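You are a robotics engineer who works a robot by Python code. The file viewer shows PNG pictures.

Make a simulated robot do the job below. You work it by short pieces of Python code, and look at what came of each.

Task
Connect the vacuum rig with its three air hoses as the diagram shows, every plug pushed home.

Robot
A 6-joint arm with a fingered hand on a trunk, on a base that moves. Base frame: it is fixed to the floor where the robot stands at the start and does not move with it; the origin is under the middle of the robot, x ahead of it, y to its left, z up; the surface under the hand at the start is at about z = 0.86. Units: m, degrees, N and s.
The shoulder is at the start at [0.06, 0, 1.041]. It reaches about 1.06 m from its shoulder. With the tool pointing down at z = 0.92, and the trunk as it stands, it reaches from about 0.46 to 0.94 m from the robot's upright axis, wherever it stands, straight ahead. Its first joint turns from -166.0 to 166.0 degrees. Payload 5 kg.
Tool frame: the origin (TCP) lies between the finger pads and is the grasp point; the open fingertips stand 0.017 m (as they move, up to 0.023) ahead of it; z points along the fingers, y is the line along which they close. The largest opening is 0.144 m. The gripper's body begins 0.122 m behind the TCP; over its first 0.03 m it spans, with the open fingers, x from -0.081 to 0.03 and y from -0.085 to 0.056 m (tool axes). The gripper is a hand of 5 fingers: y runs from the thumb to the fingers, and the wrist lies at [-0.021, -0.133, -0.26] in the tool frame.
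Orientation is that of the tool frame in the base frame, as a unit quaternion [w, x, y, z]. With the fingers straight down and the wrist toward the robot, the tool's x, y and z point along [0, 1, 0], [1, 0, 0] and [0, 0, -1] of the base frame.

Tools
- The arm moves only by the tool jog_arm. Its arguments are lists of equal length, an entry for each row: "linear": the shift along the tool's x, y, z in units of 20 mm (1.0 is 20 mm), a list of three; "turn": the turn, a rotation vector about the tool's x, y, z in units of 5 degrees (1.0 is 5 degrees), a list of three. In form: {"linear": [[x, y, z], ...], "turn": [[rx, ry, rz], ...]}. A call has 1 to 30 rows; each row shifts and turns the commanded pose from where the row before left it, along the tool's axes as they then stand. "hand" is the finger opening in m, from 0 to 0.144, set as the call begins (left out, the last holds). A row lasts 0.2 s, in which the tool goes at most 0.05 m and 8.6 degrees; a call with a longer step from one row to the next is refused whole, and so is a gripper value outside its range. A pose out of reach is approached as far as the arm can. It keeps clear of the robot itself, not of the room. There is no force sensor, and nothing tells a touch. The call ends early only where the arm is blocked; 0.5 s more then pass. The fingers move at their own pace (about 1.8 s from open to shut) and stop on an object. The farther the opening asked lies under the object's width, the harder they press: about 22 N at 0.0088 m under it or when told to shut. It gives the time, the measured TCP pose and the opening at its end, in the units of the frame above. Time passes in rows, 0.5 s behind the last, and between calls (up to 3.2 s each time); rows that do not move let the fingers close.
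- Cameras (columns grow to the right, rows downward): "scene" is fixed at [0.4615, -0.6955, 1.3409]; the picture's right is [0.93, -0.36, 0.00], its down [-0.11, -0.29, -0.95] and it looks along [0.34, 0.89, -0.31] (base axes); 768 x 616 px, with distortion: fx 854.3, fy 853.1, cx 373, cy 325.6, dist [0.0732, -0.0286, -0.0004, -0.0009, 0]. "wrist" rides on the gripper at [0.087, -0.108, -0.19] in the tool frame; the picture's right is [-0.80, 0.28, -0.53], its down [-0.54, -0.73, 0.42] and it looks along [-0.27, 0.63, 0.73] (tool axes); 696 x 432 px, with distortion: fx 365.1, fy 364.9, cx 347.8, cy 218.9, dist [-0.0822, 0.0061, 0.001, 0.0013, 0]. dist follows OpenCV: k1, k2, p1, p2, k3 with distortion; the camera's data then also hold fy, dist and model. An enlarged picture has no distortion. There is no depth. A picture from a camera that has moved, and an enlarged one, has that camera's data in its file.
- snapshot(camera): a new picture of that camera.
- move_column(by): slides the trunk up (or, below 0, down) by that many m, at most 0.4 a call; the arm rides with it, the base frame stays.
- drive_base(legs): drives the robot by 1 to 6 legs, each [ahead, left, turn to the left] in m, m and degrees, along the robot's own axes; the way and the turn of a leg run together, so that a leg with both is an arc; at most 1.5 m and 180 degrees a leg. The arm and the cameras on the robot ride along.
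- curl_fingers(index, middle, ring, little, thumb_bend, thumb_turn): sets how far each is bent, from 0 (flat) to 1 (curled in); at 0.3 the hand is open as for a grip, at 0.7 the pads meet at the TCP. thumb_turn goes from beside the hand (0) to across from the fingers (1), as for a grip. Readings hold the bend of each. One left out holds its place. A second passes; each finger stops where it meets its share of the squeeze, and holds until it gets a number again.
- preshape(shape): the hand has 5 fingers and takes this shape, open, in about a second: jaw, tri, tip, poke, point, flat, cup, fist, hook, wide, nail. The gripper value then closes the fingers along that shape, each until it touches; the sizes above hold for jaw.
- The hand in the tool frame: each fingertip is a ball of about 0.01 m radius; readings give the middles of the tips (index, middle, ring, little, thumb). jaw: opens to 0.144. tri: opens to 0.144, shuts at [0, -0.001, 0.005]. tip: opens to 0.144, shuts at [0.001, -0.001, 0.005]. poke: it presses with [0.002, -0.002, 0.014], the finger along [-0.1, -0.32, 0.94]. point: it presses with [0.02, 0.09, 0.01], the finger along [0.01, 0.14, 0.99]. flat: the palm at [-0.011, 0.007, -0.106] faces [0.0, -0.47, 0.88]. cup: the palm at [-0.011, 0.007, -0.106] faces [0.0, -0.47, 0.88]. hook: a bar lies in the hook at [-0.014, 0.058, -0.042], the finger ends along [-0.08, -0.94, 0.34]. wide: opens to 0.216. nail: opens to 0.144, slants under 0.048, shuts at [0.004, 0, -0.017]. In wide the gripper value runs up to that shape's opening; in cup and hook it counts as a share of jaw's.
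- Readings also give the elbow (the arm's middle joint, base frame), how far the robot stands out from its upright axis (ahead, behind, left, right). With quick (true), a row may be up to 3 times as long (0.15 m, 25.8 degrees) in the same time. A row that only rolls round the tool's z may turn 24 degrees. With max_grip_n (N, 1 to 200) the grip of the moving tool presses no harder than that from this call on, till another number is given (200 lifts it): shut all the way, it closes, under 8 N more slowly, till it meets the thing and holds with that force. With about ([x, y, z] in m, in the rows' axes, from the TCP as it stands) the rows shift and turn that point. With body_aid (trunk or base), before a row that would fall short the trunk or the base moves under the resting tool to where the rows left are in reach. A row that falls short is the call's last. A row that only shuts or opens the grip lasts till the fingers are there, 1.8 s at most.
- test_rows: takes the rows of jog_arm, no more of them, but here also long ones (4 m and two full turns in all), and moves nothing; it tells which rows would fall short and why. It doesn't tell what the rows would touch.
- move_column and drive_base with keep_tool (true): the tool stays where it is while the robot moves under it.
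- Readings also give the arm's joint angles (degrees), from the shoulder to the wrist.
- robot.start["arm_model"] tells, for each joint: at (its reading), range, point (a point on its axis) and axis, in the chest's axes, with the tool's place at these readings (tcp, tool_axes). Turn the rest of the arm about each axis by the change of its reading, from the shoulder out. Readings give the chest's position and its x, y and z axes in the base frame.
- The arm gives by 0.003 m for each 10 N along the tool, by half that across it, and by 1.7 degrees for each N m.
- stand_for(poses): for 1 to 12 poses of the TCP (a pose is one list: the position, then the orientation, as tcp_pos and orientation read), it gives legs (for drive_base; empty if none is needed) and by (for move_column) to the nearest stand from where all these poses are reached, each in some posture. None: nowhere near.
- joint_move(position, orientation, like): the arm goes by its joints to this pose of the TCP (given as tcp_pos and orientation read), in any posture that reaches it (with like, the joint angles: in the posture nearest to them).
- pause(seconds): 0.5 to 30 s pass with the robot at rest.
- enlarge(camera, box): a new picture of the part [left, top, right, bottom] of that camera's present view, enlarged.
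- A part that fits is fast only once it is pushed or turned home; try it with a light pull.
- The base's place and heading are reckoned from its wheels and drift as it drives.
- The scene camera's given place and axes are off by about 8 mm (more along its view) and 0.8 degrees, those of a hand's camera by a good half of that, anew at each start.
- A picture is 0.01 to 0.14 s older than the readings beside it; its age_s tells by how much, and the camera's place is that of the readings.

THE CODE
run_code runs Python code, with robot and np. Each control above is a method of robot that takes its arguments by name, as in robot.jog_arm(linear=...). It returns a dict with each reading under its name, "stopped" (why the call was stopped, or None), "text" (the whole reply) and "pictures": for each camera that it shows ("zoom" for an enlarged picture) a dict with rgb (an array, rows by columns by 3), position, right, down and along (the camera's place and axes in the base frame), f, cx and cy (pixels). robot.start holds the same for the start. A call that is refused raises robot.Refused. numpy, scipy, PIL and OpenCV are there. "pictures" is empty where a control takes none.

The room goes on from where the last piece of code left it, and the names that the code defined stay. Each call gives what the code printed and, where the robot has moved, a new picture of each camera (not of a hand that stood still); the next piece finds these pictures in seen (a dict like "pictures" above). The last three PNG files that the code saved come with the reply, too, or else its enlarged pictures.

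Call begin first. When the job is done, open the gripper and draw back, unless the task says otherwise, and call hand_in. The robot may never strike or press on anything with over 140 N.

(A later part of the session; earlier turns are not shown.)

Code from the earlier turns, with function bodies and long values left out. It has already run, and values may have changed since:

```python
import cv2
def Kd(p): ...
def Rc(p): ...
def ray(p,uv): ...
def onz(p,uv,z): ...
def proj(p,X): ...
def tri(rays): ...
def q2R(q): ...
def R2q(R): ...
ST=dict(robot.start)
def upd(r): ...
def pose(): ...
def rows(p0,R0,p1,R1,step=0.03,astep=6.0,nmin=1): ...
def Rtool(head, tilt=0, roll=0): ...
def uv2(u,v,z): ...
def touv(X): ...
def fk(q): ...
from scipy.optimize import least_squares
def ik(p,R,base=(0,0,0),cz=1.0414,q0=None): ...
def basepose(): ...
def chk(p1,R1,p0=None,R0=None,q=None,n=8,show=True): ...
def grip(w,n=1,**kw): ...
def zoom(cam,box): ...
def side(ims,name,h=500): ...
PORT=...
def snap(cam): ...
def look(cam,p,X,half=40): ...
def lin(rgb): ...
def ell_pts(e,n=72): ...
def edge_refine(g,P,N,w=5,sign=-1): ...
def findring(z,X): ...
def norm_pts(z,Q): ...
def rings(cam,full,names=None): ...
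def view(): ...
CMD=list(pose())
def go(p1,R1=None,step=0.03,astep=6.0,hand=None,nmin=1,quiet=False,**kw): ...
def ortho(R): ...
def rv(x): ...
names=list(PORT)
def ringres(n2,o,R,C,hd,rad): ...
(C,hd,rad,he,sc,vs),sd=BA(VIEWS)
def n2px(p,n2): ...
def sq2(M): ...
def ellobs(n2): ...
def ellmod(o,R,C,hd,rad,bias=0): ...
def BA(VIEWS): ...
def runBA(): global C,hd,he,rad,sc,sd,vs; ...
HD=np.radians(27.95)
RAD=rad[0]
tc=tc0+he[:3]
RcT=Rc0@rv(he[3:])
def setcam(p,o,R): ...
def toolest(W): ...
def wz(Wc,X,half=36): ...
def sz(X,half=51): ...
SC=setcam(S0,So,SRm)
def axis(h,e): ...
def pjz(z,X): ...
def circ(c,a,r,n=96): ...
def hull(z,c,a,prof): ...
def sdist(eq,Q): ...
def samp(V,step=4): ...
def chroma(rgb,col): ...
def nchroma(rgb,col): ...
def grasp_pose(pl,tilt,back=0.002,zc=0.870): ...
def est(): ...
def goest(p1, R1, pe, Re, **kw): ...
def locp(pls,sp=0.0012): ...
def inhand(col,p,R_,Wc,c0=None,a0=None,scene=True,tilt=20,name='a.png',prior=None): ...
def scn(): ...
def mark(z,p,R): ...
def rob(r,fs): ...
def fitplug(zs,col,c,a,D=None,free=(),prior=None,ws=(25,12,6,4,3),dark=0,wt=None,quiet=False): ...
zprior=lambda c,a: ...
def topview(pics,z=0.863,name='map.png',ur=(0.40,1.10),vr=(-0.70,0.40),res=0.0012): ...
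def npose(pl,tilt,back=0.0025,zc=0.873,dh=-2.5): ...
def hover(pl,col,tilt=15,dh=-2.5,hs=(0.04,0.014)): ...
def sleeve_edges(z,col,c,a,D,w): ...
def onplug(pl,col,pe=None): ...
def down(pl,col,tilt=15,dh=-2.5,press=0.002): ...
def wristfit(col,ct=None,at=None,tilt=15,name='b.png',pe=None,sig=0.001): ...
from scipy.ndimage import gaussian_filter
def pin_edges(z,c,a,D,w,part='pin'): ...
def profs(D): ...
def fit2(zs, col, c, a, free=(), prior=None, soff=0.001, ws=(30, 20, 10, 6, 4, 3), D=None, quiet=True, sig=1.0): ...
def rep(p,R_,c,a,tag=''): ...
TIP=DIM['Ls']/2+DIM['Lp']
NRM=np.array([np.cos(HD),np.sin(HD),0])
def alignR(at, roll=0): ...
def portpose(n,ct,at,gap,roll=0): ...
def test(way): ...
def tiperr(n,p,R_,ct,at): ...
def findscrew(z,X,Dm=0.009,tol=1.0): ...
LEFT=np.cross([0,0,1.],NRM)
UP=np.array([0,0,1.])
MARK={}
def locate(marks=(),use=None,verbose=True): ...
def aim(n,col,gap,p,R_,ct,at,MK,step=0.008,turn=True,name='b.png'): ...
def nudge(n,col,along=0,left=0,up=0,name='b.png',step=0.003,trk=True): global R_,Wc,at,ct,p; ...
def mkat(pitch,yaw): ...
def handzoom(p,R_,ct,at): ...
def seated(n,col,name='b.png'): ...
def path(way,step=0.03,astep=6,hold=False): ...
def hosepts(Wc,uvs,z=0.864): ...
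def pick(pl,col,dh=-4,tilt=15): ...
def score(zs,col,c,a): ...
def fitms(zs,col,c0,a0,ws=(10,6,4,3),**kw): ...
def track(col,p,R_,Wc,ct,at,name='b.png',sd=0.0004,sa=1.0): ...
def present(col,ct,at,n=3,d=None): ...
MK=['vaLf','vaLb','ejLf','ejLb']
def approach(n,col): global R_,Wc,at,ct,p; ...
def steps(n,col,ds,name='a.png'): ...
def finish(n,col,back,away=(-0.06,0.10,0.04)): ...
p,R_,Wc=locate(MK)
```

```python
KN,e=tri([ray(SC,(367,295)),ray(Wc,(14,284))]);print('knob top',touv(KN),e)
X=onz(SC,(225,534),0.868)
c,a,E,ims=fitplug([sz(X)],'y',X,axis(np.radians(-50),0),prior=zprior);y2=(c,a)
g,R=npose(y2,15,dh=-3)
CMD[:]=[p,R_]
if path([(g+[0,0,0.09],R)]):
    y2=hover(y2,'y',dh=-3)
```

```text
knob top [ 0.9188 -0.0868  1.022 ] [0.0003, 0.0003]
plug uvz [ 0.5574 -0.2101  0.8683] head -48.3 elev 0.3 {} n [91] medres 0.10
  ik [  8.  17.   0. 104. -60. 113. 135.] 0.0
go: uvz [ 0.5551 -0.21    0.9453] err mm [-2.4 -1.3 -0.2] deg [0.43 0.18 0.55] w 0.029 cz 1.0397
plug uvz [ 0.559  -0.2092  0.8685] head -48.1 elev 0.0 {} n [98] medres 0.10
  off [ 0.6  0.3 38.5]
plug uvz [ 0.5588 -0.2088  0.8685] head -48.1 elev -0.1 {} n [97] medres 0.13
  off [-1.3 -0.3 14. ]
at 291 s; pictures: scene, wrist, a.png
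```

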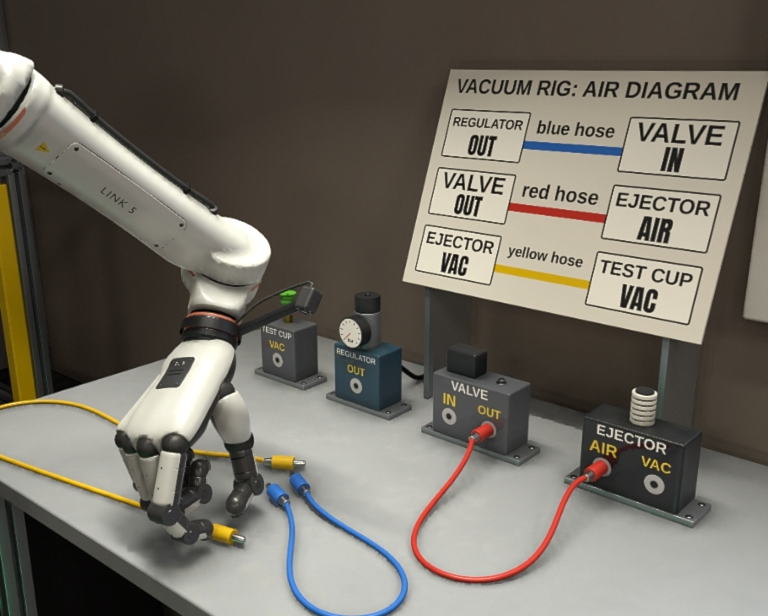

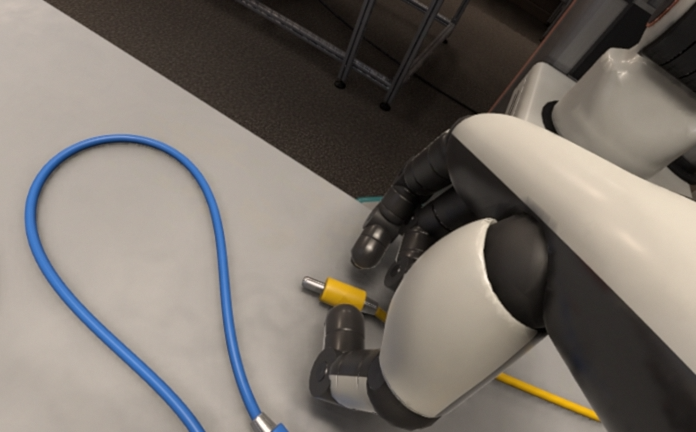

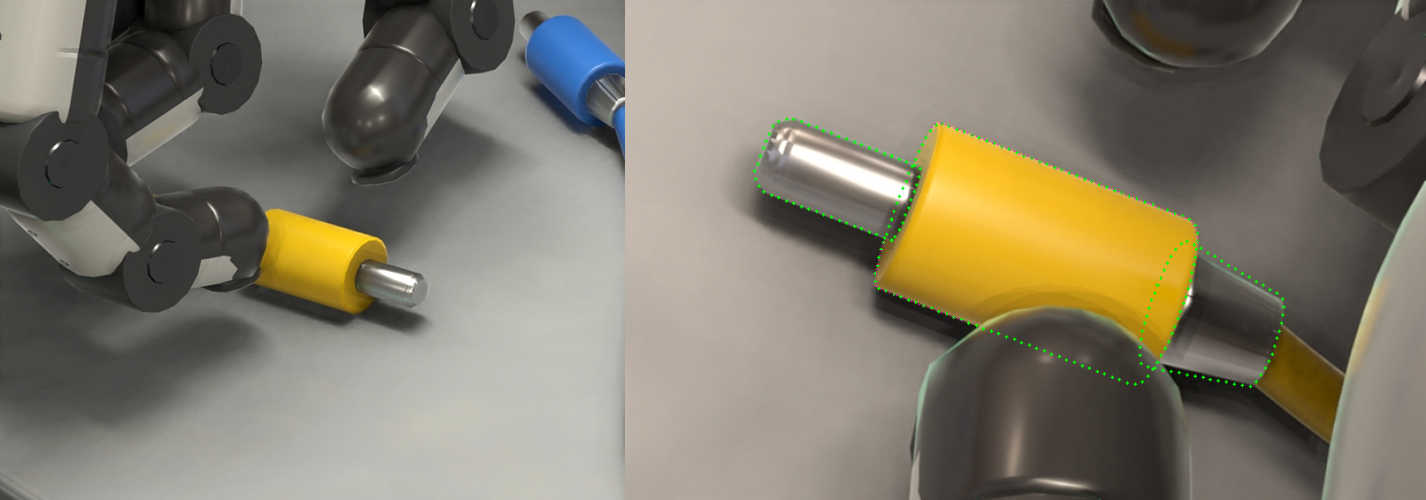

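```python
ct,at=pick(y2,'y',dh=-3)
ok=path([(uv2(0.55,-0.25,0.91),Rtool(-48,15))],step=0.012,hold=True)
ct,at=present('y',ct,at,2)
ok=ok and path([(uv2(0.535,-0.42,0.92),Rtool(-50,15)),(uv2(0.54,-0.58,0.92),Rtool(-48,15))],step=0.014,hold=True)
topview([scn()])
```

```text
plug uvz [ 0.5588 -0.2088  0.8685] head -48.1 elev -0.1 {} n [96] medres 0.14
plug uvz [ 0.5584 -0.2089  0.8694] head -48.4 elev -0.3 {} n [150] medres 0.29
  off [-0.6  0.8  2.5]
plug uvz [ 0.559  -0.2077  0.8693] head -48.5 elev -0.4 {} n [158] medres 0.27
  off [ 0.7  1.7 -1.7] plug in tool [  5.9   0.6 -14.5] [0.0034, 0.0249, -0.0168] [0.0026, -0.0251, -0.0182]
grip 0.0109 [0.74, 0.93, 0.95, 0.96, 0.52, 1.0] [[0.005, 0.0151, -0.015], [-0.0127, -0.0063, -0.067], [-0.0351, -0.01, -0.0795], [-0.0524, -0.0121, -0.0888], [0.0031, -0.0183, -0.0178]]
go: uvz [ 0.5597 -0.2079  0.8699] err mm [ 1.2 -0.5 -1.6] deg [ 0.   -0.09  0.01] w 0.0098 cz 1.0397
grip 0.0094 [0.74, 1.0, 1.0, 1.0, 0.51, 1.0] [[0.005, 0.0146, -0.0166], [-0.0116, -0.0029, -0.0824], [-0.0362, -0.0063, -0.0931], [-0.052, -0.0083, -0.1002], [0.0026, -0.0177, -0.0177]]
  fit {} n [(69, 79)] med 0.28 soff [0. 0. 0.]
picked in tool [  5.1   -1.74 -12.64] pitch 14.1 yaw -5.0 tip [31.04 -4.1  -6.12]
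  ik [ 12.  19.   0. 107. -59. 103. 136.] 0.0
go: uvz [ 0.5501 -0.2503  0.9097] err mm [ 0.1 -0.3 -0.3] deg [-0.18  0.26 -0.15] w 0.0094 cz 1.0397
 in tool [  5.15  -1.75 -12.63] pitch 13.9 yaw -4.9 tip [31.12 -4.03 -6.2 ]
 in tool [  5.71  -1.66 -12.61] pitch 13.6 yaw -1.9 tip [31.79 -2.54 -6.3 ]
MEAN in tool [  5.43  -1.71 -12.62] pitch 13.8 yaw -3.4 tip [31.46 -3.29 -6.25]
[0.005, 0.0146, -0.0166] [0.004, -0.0187, -0.0185]
  ik [ 30.  26.   0.  95. -65.  99. 124.] 0.0
  ik [ 42.  41.   0.  71. -69.  99. 109.] 0.0
go: uvz [ 0.534  -0.4205  0.9184] err mm [-1.  -0.5 -1.6] deg [-0.11  0.18 -0.05] w 0.0095 cz 1.0396
go: uvz [ 0.5383 -0.5807  0.9192] err mm [-1.7 -0.7 -0.8] deg [ 0.22  0.11 -0.33] w 0.0095 cz 1.0396
at 307 s; pictures: scene, wrist, b.png, a.png, map.png
```

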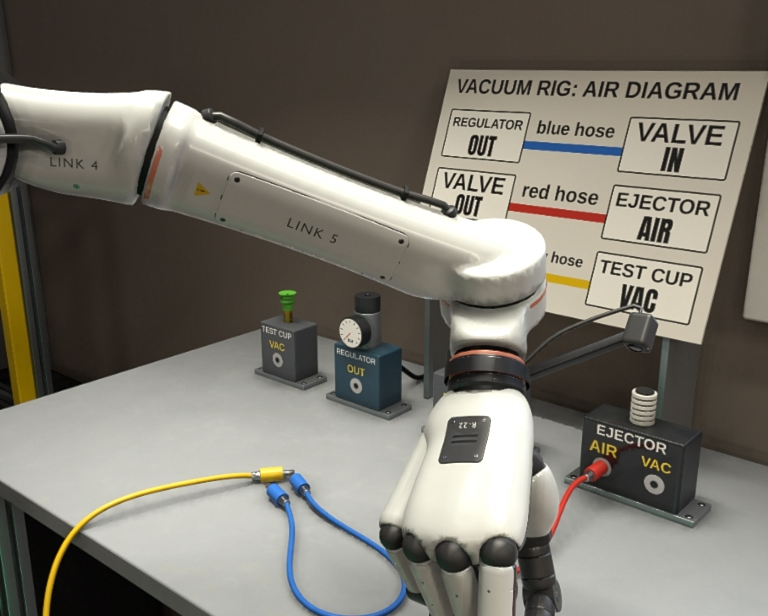

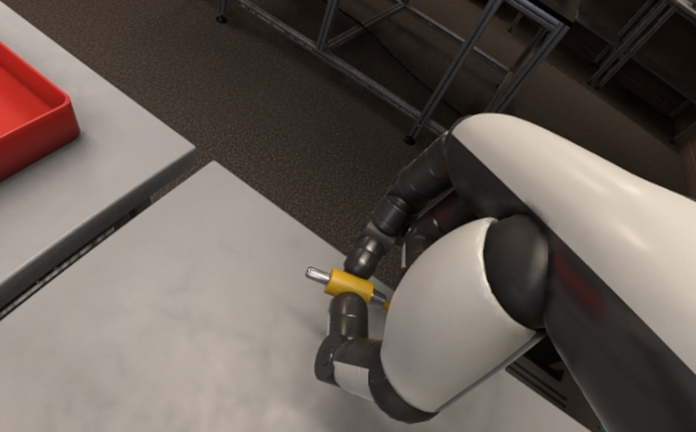

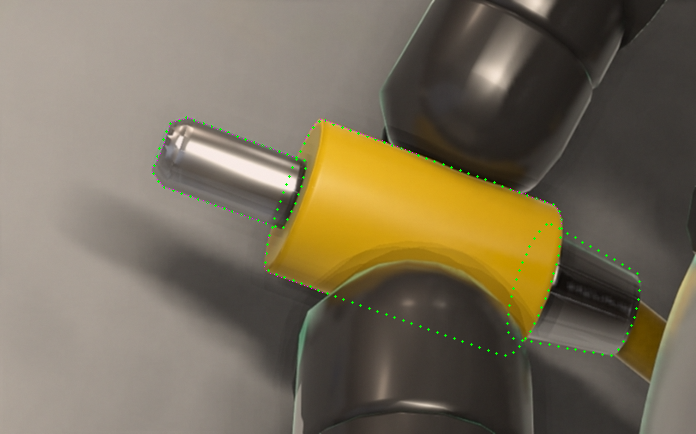

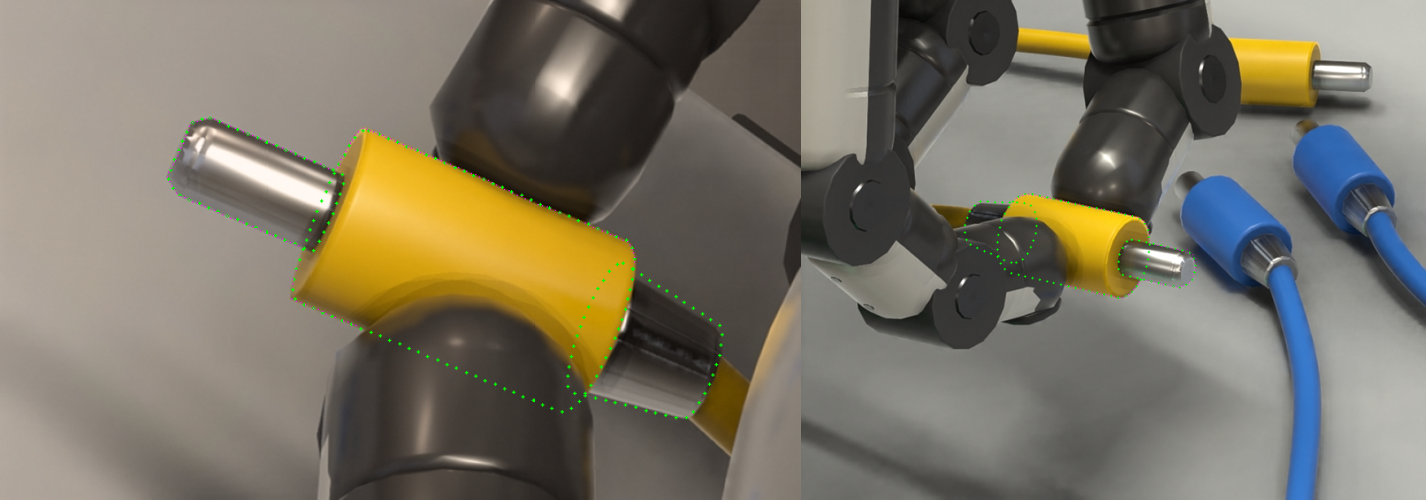

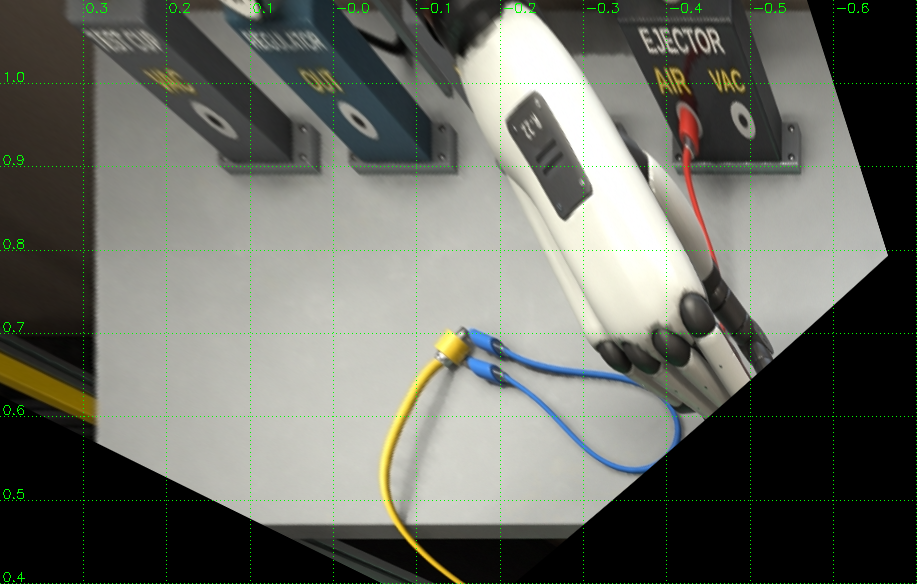

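```python
def y1pos():
    S=scn();im=S['rgb'];m=(nchroma(im,'y')>0.55)&(im.max(2)>120);m[:400]=0
    m=cv2.morphologyEx(m.astype(np.uint8),cv2.MORPH_OPEN,np.ones((10,10),np.uint8));n,l,st,cen=cv2.connectedComponentsWithStats(m)
    return [(c.round(0),touv(onz(SC,c,0.868))[:2]) for c in cen[1:]]
print(y1pos())
for a,b in [(uv2(0.55,-0.54,1.02),Rtool(-45,15)),(uv2(0.57,-0.50,1.12),Rtool(-35,15))]:
    path([(a,b)],step=0.012,astep=3,hold=True);print(y1pos())
```

```text
[]
  ik [ 39.  32.   0.  72. -73. 108.  99.] 0.0
go: uvz [ 0.5489 -0.5409  1.0206] err mm [-1.1 -0.9  0.6] deg [-0.02  0.11 -0.23] w 0.0094 cz 1.0396
[]
  ik [ 34.  24.   0.  69. -77. 115.  85.] 0.0
go: uvz [ 0.5684 -0.5006  1.1206] err mm [-1.6 -0.6  0.6] deg [-0.08  0.14 -0.36] w 0.0094 cz 1.0396
[]
at 312 s; pictures: scene, wrist
```

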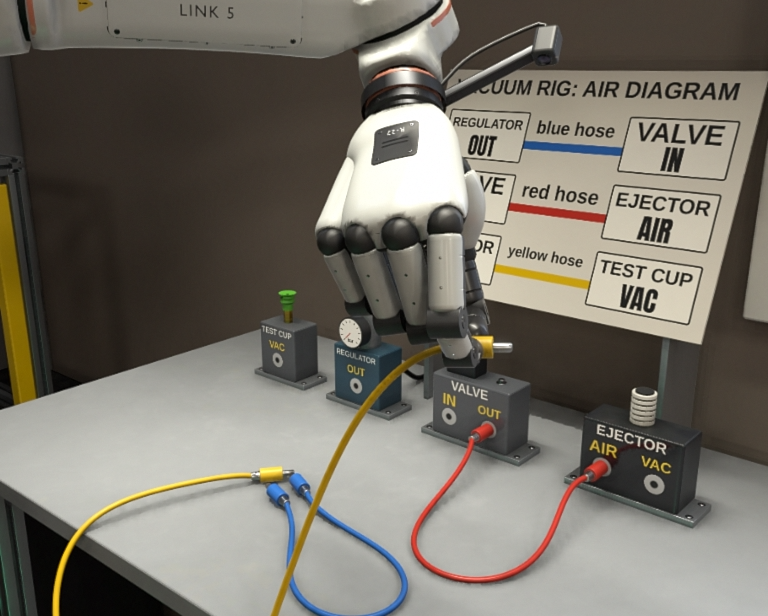

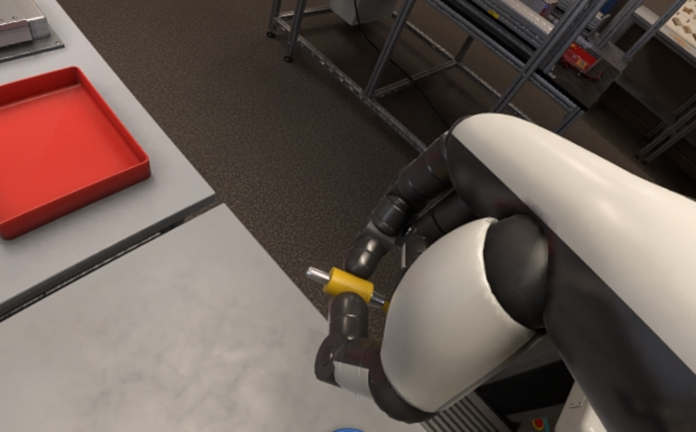

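```python
way=[(uv2(0.62,-0.48,1.24),Rtool(-15,15)),(uv2(0.70,-0.50,1.27),Rtool(5,15))]
path(way,step=0.012,astep=3,hold=True)
```

```text
ik [ 31.  24.   0.  52. -79. 118.  59.] 0.0
  ik [ 32.  40.   0.  21. -74. 119.  35.] 0.0
NOT MOVED
at 312 s; pictures: none, as the robot has not moved
```

```python
way=[(uv2(0.62,-0.48,1.24),Rtool(-10,17)),(uv2(0.72,-0.50,1.23),Rtool(20,22))]
path(way,step=0.012,astep=3,hold=True)
```

```text
ik [ 32.  19.   0.  59. -73. 108.  63.] 0.0
  ik [ 35.  22.   0.  58. -48.  78.  51.] 0.0
go: uvz [ 0.6209 -0.4791  1.2383] err mm [ 0.9  0.9 -1.7] deg [-0.14 -0.01 -0.11] w 0.0094 cz 1.0396
go: uvz [ 0.7195 -0.499   1.229 ] err mm [-0.5  1.  -1. ] deg [ 0.11  0.2  -0.27] w 0.0083 cz 1.0396
at 317 s; pictures: scene, wrist
```

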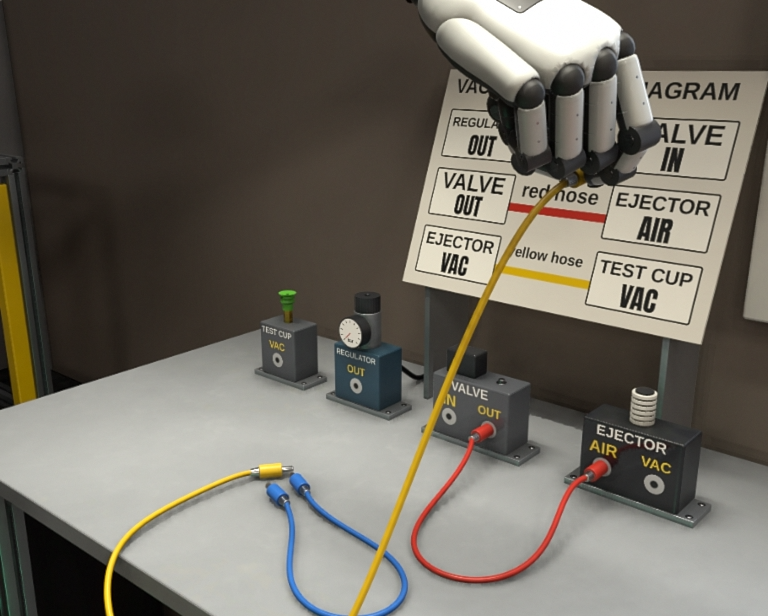

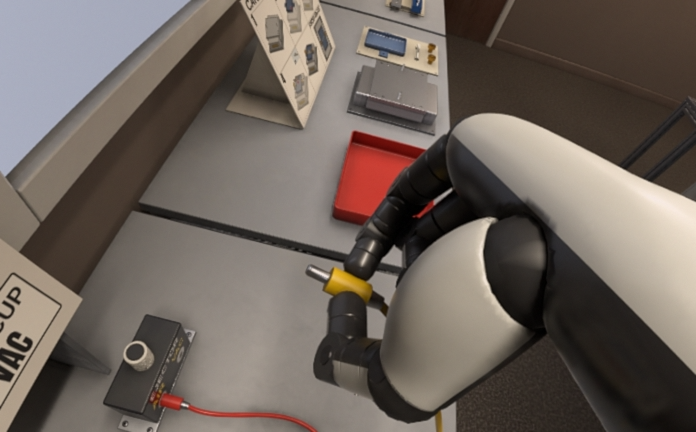

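```python
way=[(uv2(0.79,-0.54,1.10),Rtool(25,22)),(uv2(0.79,-0.57,0.93),Rtool(20,18))]
path(way,step=0.012,astep=3,hold=True)
p,R_,Wc=est()
side([handzoom(p,R_,ct,at)],'a.png',434)
topview([Wc,scn()])
```

```text
ik [ 36.  34.   0.  59. -42.  61.  57.] 0.0
  ik [ 36.  44.   0.  64. -50.  51.  75.] 0.0
go: uvz [ 0.7905 -0.5413  1.1009] err mm [ 0.5 -1.3  0.9] deg [-0.18  0.21 -0.22] w 0.009 cz 1.0396
go: uvz [ 0.791  -0.5721  0.9304] err mm [ 1.  -2.1  0.4] deg [0.03 0.24 0.16] w 0.009 cz 1.0388
at 324 s; pictures: scene, wrist, a.png, map.png
```

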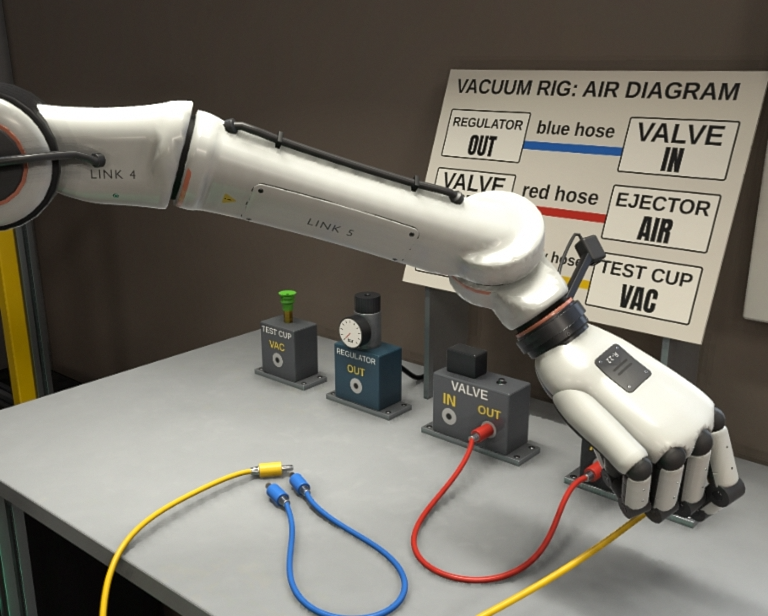

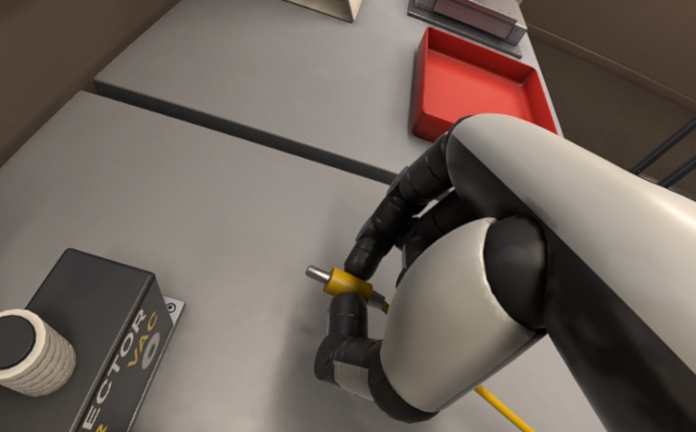

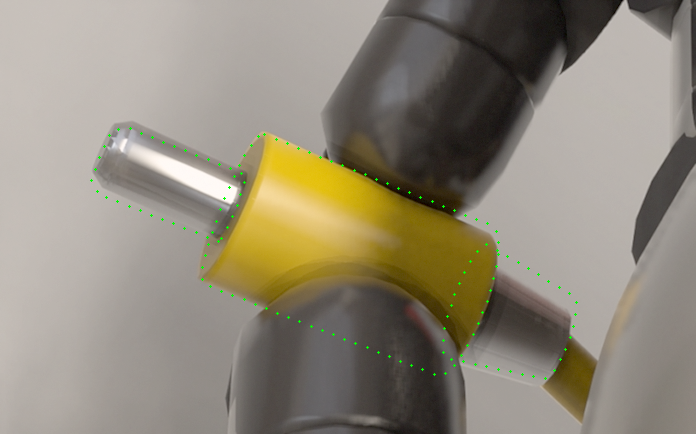

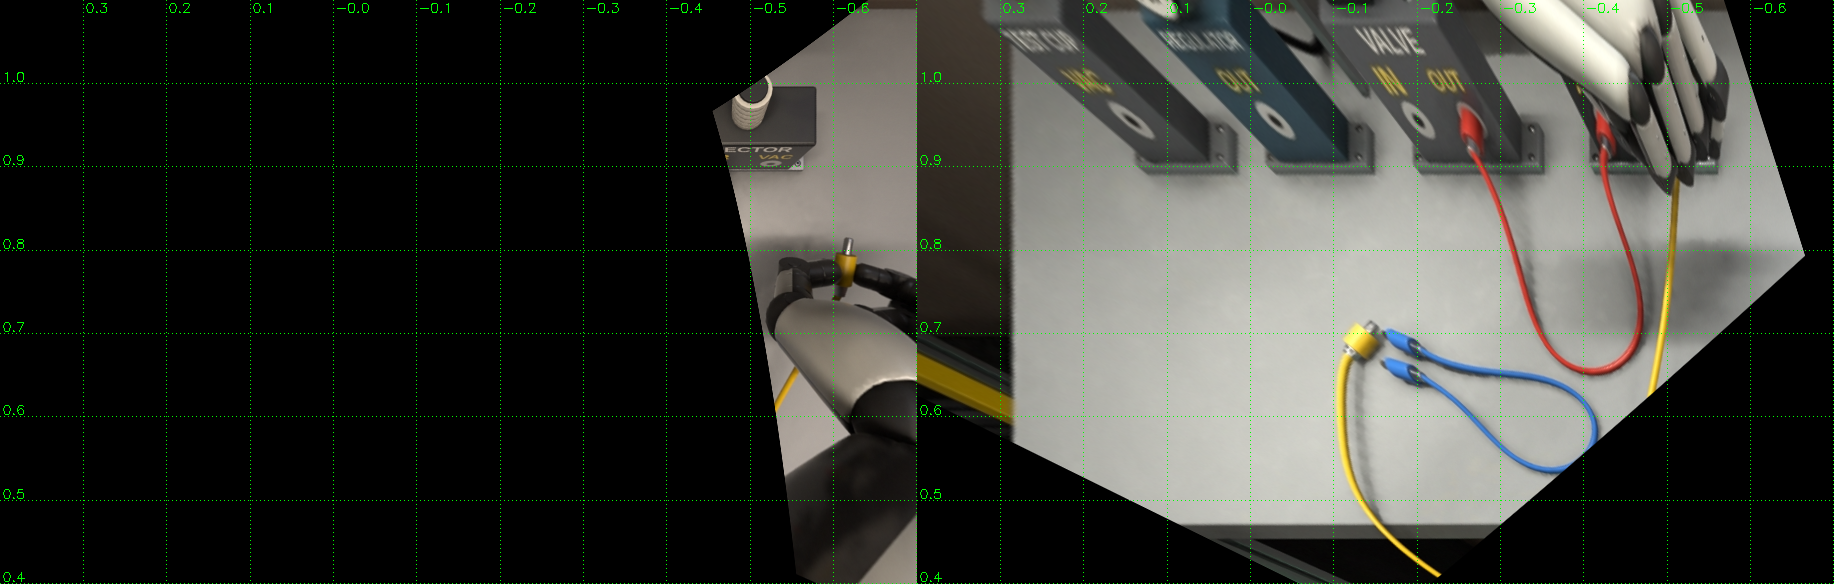

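```python
ct2,at2=track('y',p,R_,Wc,ct,at,sd=0.0005,sa=10)
if path([(uv2(0.735,-0.485,0.94),Rtool(-36,12))],step=0.01,astep=4,hold=True):
    ct,at=present('y',ct2,at2,3,d=uv2(0.001,0.003,-0.002))
```

```text
track in tool [  5.65  -1.91 -12.39] pitch 9.8 yaw -2.9 tip [32.07 -3.25 -7.82]
  ik [ 27.  61.   0.  33. -80. 125.  85.] 0.0
go: uvz [ 0.7358 -0.485   0.9405] err mm [ 0.8 -0.   0.5] deg [ 0.07  0.15 -0.22] w 0.0073 cz 1.0388
 in tool [  5.33  -2.16 -11.62] pitch 10.9 yaw -3.8 tip [31.64 -3.93 -6.55]
 in tool [  5.29  -2.09 -11.51] pitch 11.0 yaw -3.7 tip [31.59 -3.84 -6.39]
 in tool [  5.16  -1.84 -11.11] pitch 11.0 yaw -3.8 tip [31.46 -3.62 -5.99]
MEAN in tool [  5.26  -2.03 -11.41] pitch 11.0 yaw -3.8 tip [31.56 -3.8  -6.31]
[0.0049, 0.0134, -0.015] [0.003, -0.0177, -0.018]
at 330 s; pictures: scene, wrist, b.png, a.png
```

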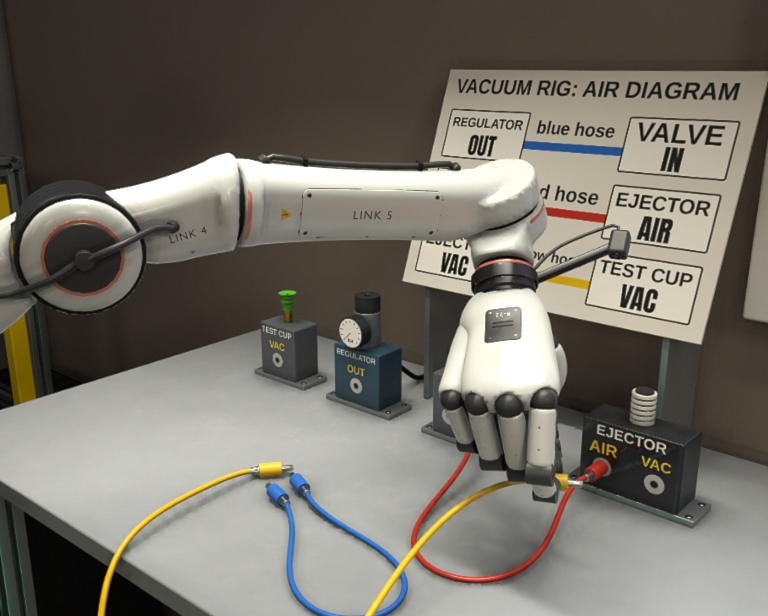

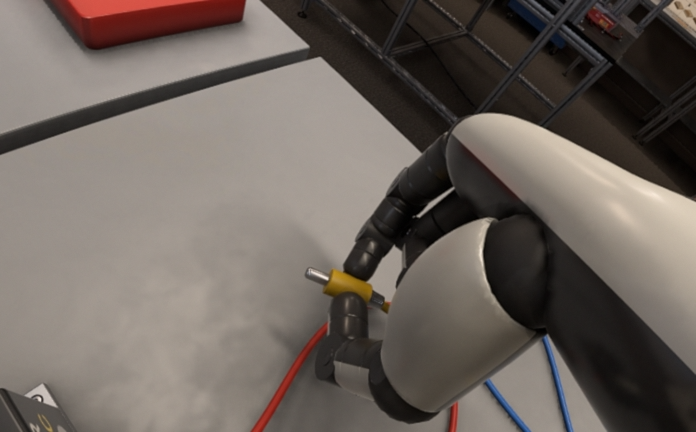

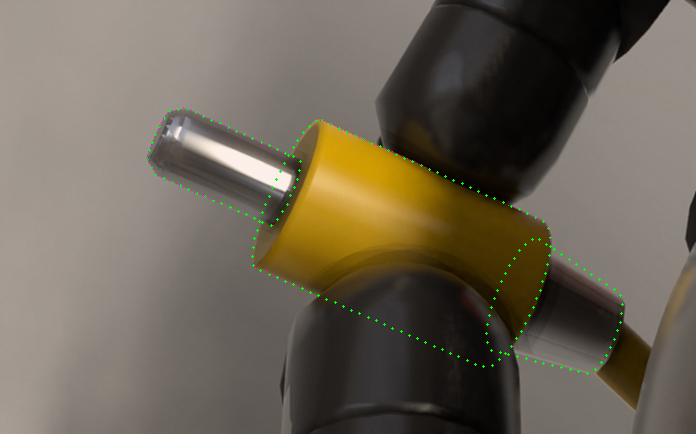

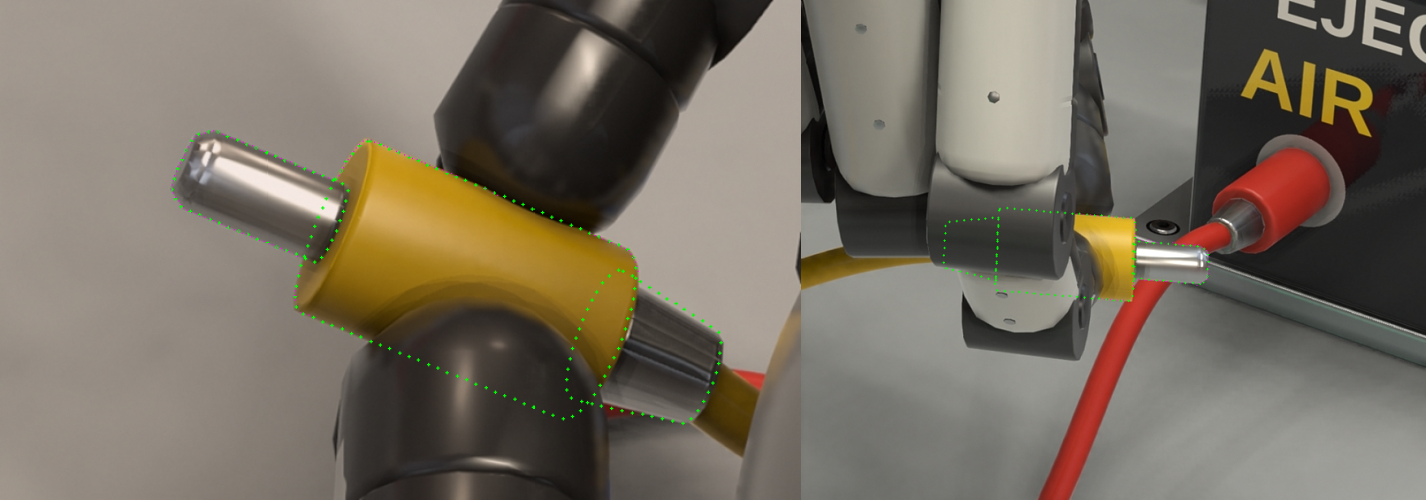

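```python
ROLL=8
def portpose(n,ct,at,gap,roll=None):
    R=alignR(at,ROLL if roll is None else roll);return PORT[n]-NRM*gap-R@(ct+at*TIP),R
a_,b_=portpose('vac',ct,at,0.07)
path([(a_+uv2(-0.01,-0.03,0.05),b_),(a_,b_)],step=0.012,astep=4,hold=True);upd(robot.pause(seconds=0.5))
MK=['ejLf','ejLb']
p,R_,Wc=locate(MK,use=['vac']);ct,at=track('y',p,R_,Wc,ct,at,sa=2);e=tiperr('vac',p,R_,ct,at)
```

```text
ik [ 37.  48.   0.  53. -41.  66.  52.] 0.0
  ik [ 34.  48.   0.  60. -42.  60.  60.] 0.0
go: uvz [ 0.7844 -0.5507  0.9351] err mm [ 0.8 -4.2  0.8] deg [-0.11  0.32 -0.05] w 0.0073 cz 1.0388
go: uvz [ 0.7952 -0.5168  0.8816] err mm [ 1.6 -0.3 -2.7] deg [-0.13  0.21 -0.17] w 0.0079 cz 1.0388
locate ['vac'] ['ejLf', 'ejLb'] uvz [ 0.795  -0.5178  0.8829] corr [-0.9 -0.4  0.3] [-0.01  0.03 -0.05] res 1.8 vs cmd [ 1.4 -1.2 -1.4]
track in tool [  5.39  -2.14 -11.37] pitch 10.1 yaw -2.4 tip [31.8  -3.28 -6.66]
tip rel port: along -68.4 left -1.91 up -1.26 mm; yaw -1.7 pitch 0.4
at 336 s; pictures: scene, wrist, b.png
```

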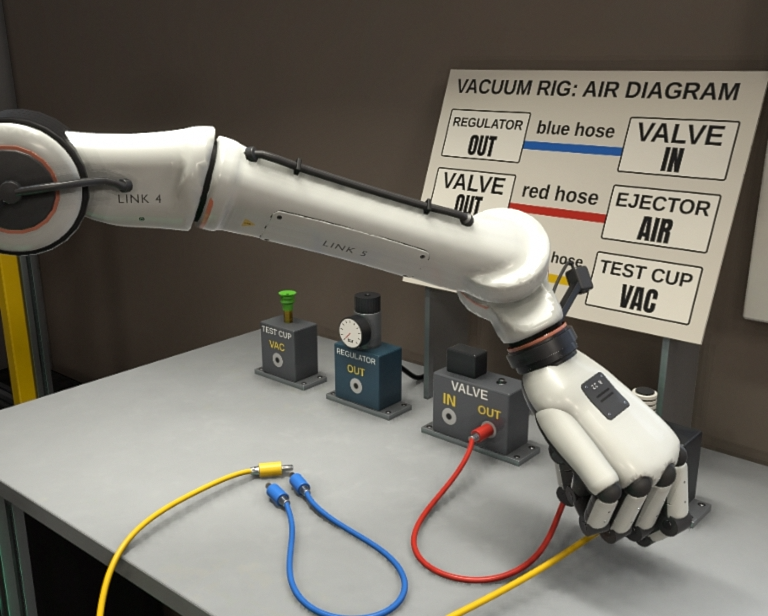

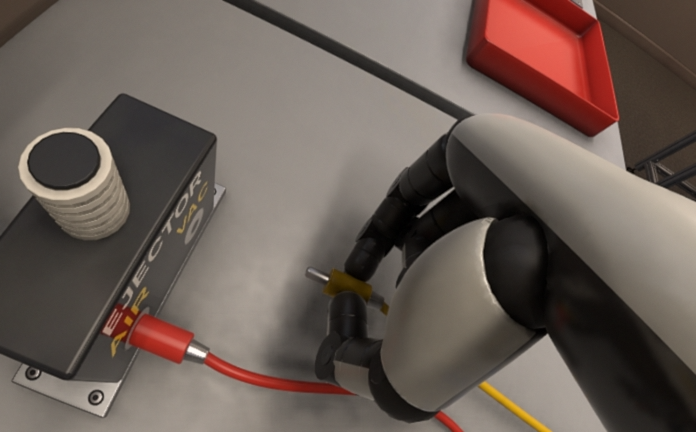

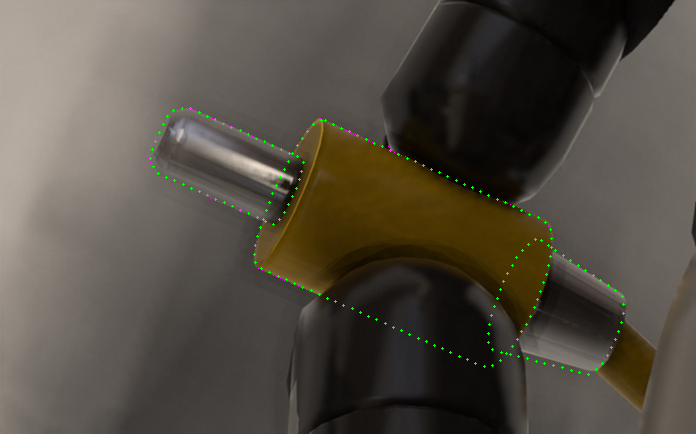

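```python
def circmod(o,R,C,rad):
    Hm=R.T@np.array([[rad,0,0],[0,rad,0],C-o]).T;D=Hm@np.diag([1,1,-1.])@Hm.T;D/=-D[2,2]
    c=-D[:2,2];Sx=sq2(D[:2,:2]+np.outer(c,c));return np.r_[c,Sx[0,0],Sx[0,1],Sx[1,1]]
def finddisc(z,C,rad,sign=1,w0=25):
    g=gaussian_filter(lin(z['rgb']),1.0);e=cv2.fitEllipse(pjz(z,circ(C,UP,rad,48)).astype(np.float32))
    for w in (w0,10,5,4):
        P,N=ell_pts(e,90);Q,st=edge_refine(g,P,N,w,sign=sign);k=st>0.3*np.median(st);e=cv2.fitEllipse(Q[k].astype(np.float32))
        P2,N2=ell_pts(e,360);d=np.min(np.linalg.norm(Q[:,None]-P2[None],axis=2),1);k&=d<max(3,2.5*np.median(d));e=cv2.fitEllipse(Q[k].astype(np.float32))
    return Q[k],e,np.median(d)
o,v=ray(Wc,(63,160));cu=(PORT['air']+PORT['vac'])/2+NRM*0.025
t=((cu-o)@NRM)/(v@NRM);Cm=o+v*t;print(touv(Cm))
z=wz(Wc,Cm,45);Q,e_,d=finddisc(z,Cm,0.0085);eo=ellobs(norm_pts(z,Q))
def f(x): return np.r_[(circmod(Wc['position'],Rc(Wc),x[:3],x[3])-eo)*1600,(x[:3]-cu)@NRM/0.0001,(x[:3]-cu)@LEFT/0.0001]
s=least_squares(f,np.r_[Cm,0.0085],x_scale=1e-3);print(touv(s.x[:3]),s.x[3],s.fun,d)
DISC={'muf':(s.x[:3],s.x[3],1)}
im=z['rgb'].copy();cv2.ellipse(im,e_,(0,255,0));side([im],'a.png',434)
```

```text
[ 0.9186 -0.4862  0.9879]
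[ 0.9186 -0.4866  0.9873] 0.010264994176840805 [ 0.0605  0.0807  2.2456 -3.6659 -3.4    -0.0917 -0.1441] 0.5236075897728925
at 336 s; pictures: a.png
```

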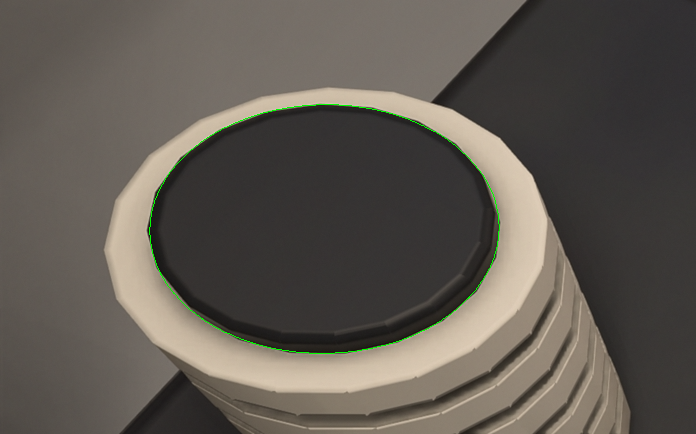

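```python
def major(e): return np.linalg.eigvalsh(np.array([[e[2],e[3]],[e[3],e[4]]]))[1]
Cm=s.x[:3];rm=s.x[3]*major(eo)/major(circmod(Wc['position'],Rc(Wc),Cm,s.x[3]));DISC={'muf':(Cm,rm,1)};print(rm)
def locate(marks=(),use=None,verbose=True):
    W=snap('wrist');p0,R0=toolest(W);Wc=setcam(W,p0+R0@tc,R0@RcT);E={};M={};Dd={}
    def vis(X):
        Y=Rc(Wc).T@(X-Wc['position'])
        if Y[2]<0.03 or abs(Y[0]/Y[2])>1.1 or abs(Y[1]/Y[2])>0.7: return False
        u,v=proj(Wc,X)[0];return 10<u<686 and 10<v<422
    for n in (names if use is None else use):
        X=PORT[n];d=X-Wc['position']
        if n in DONE or not vis(X) or d@NRM/np.linalg.norm(d)<0.1: continue
        z=wz(Wc,X);b=findring(z,X)
        if b: E[n]=ellobs(norm_pts(z,b[1]))
    for n in marks:
        if n in DISC:
            X,r_,sg=DISC[n]
            if not vis(X): continue
            z=wz(Wc,X,45);Q,e_,d=finddisc(z,X,r_,sg)
            if d<1.2: Dd[n]=ellobs(norm_pts(z,Q))
            continue
        X=MARK[n]
        if not vis(X): continue
        z=wz(Wc,X);b=findscrew(z,X)
        if b: M[n]=norm_pts(z,b[1])
    def f(d):
        p=p0+d[:3];R=rv(d[3:])@R0;o=p+R@tc;Rw=R@RcT;r=[(ellmod(o,Rw,PORT[n],HD,RAD,rad[1])-e)*2000/np.array([.4,.4,.2,.2,.2]) for n,e in E.items()]
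        for n,m in M.items():
            Y=Rw.T@(MARK[n]-o);r.append((Y[:2]/Y[2]-m)*2000/0.6)
        for n,e in Dd.items():
            m=circmod(o,Rw,DISC[n][0],DISC[n][1]);r.append(np.r_[(m-e)[:2]*1600/1.5,(major(m)-major(e))*1600/0.5])
        return np.concatenate([rob(x,2.5) for x in r]+[d[:3]/0.0008,d[3:]/np.radians(0.1)])
    s=least_squares(f,np.zeros(6),x_scale=1e-3);d=s.x
    for k in range(3):
        s2=least_squares(f,np.r_[d[:3]+np.random.randn(3)*0.0005,d[3:]],x_scale=1e-3)
        if s2.cost<s.cost: s=s2;d=s.x
    p=p0+d[:3];R=rv(d[3:])@R0
    if verbose: print('locate',list(E)+list(M)+list(Dd),'uvz',touv(p),'corr',(touv(d[:3])*1000).round(1),'res',np.abs(s.fun).max().round(1),'vs cmd',(touv(p-CMD[0])*1000).round(1))
    return p,R,setcam(W,p+R@tc,R@RcT)
DONE={'air','vout'}
MK=['ejLf','ejLb','muf']
p,R_,Wc=locate(MK)
p,R_,Wc,ct,at=aim('vac','y',0.04,p,R_,ct,at,MK)
e=approach('vac','y')
```

```text
0.010130718062895267
locate ['vac', 'ejLf', 'ejLb', 'muf'] uvz [ 0.795  -0.5178  0.8828] corr [-0.9 -0.4  0.3] res 1.9 vs cmd [ 1.4 -1.3 -1.4]
locate ['ejLf', 'ejLb', 'muf'] uvz [ 0.8203 -0.5149  0.8858] corr [-0.6 -0.4  1.1] res 1.6 vs cmd [-3.   1.8  1.4]
track in tool [  5.43  -2.15 -11.43] pitch 10.2 yaw -2.7 tip [31.82 -3.39 -6.66]
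tip rel port: along -43.0 left 1.92 up 1.51 mm; yaw 0.2 pitch 0.0
locate ['ejLf', 'ejLb', 'muf'] uvz [ 0.843  -0.5168  0.8835] corr [-0.3 -0.8 -0. ] res 2.0 vs cmd [-0.3 -0.1 -0.8]
track in tool [  5.21  -2.17 -11.6 ] pitch 10.3 yaw -2.8 tip [31.6  -3.5  -6.82]
tip rel port: along -20.6 left 0.18 up -0.63 mm; yaw 0.5 pitch 0.0
tip rel port: along -20.6 left 0.18 up -0.63 mm; yaw 0.5 pitch 0.0
locate ['ejLb', 'muf'] uvz [ 0.8553 -0.5172  0.8848] corr [-0.4  0.   0.5] res 1.9 vs cmd [ 0.4 -0.3  0.1]
tip rel port: along -8.3 left -0.15 up 0.63 mm; yaw 0.5 pitch -0.0
locate ['ejLb'] uvz [ 0.858  -0.518   0.8845] corr [-0.5 -0.9 -0.1] res 1.3 vs cmd [-0.2 -1.3  0.2]
tip rel port: along -5.5 left -1.08 up 0.32 mm; yaw 0.4 pitch -0.1
locate ['ejLb', 'muf'] uvz [ 0.861  -0.5175  0.884 ] corr [-0.3  0.1  0.4] res 1.4 vs cmd [-0.7 -1.5 -0. ]
tip rel port: along -2.6 left -0.54 up -0.17 mm; yaw 0.4 pitch -0.0
at 344 s; pictures: scene, wrist, b.png, a.png
```

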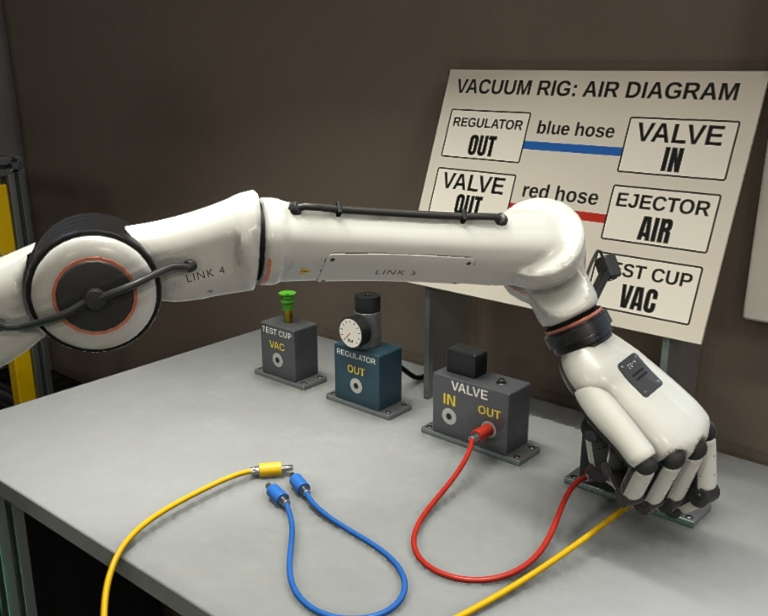

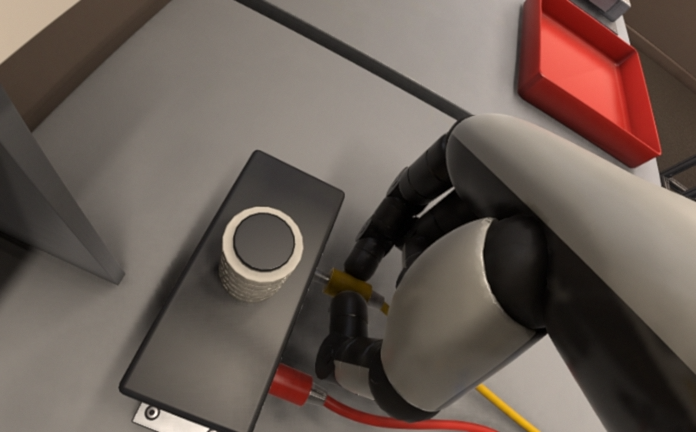

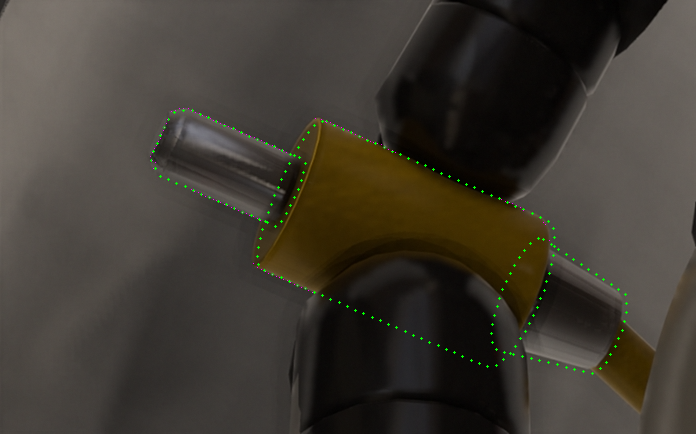

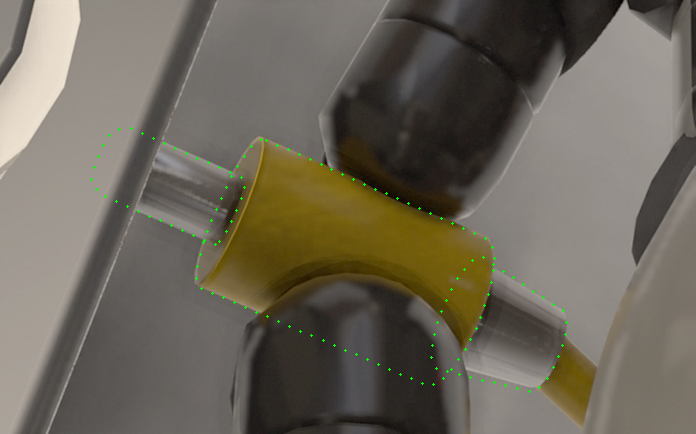

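```python
print(ST['joint angles'],ST['stands out'],ST['robot x, y, heading'])
test([(CMD[0]+NRM*0.013,CMD[1]),(CMD[0]+NRM*0.026,CMD[1])])
for roll in (8,4,0):
    a,b=portpose('vac',ct,at,-0.022,roll);print(roll,chk(a,b,n=3,show=False))
```

```text
[31.4, 64.3, 0.0, 31.7, -44.5, 74.9, 50.4] [0.833, 0.319, 0.319, 0.572] [0.1024, 0.0279, 27.8]
2 would fall short: row 2 (row 2: the arm is stretched; short by 0.014 m and 0.0 degrees; no clear posture reaches the last pose from here; it does with the base 0.1 m ahead and 0.0 to the left; it does with the tool turned by [13.0, -27.0, -4.0] degrees about the base axes; with body_aid the robot looks for a place from which the rows are in reach)
fingertips at the last pose, as now bent (base frame): [[1.036, -0.052, 0.897], [1.008, -0.058, 0.964], [0.984, -0.068, 0.97], [0.967, -0.074, 0.974], [1.021, -0.026, 0.904]]
8 (array([ 30.3774,  75.4385,   0.    ,  11.7541, -46.8884,  83.4967,
        45.4643]), np.float64(0.03374289092684912))
4 (array([ 29.2059,  75.7515,   0.    ,  11.7553, -50.902 ,  83.5424,
        47.0641]), np.float64(0.0012252896507950176))
0 (array([ 28.0738,  66.8695,   0.    ,  29.3515, -53.3989,  72.886 ,
        57.8376]), np.float64(8.654106139230774e-13))
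at 344 s; pictures: scene, wrist
```

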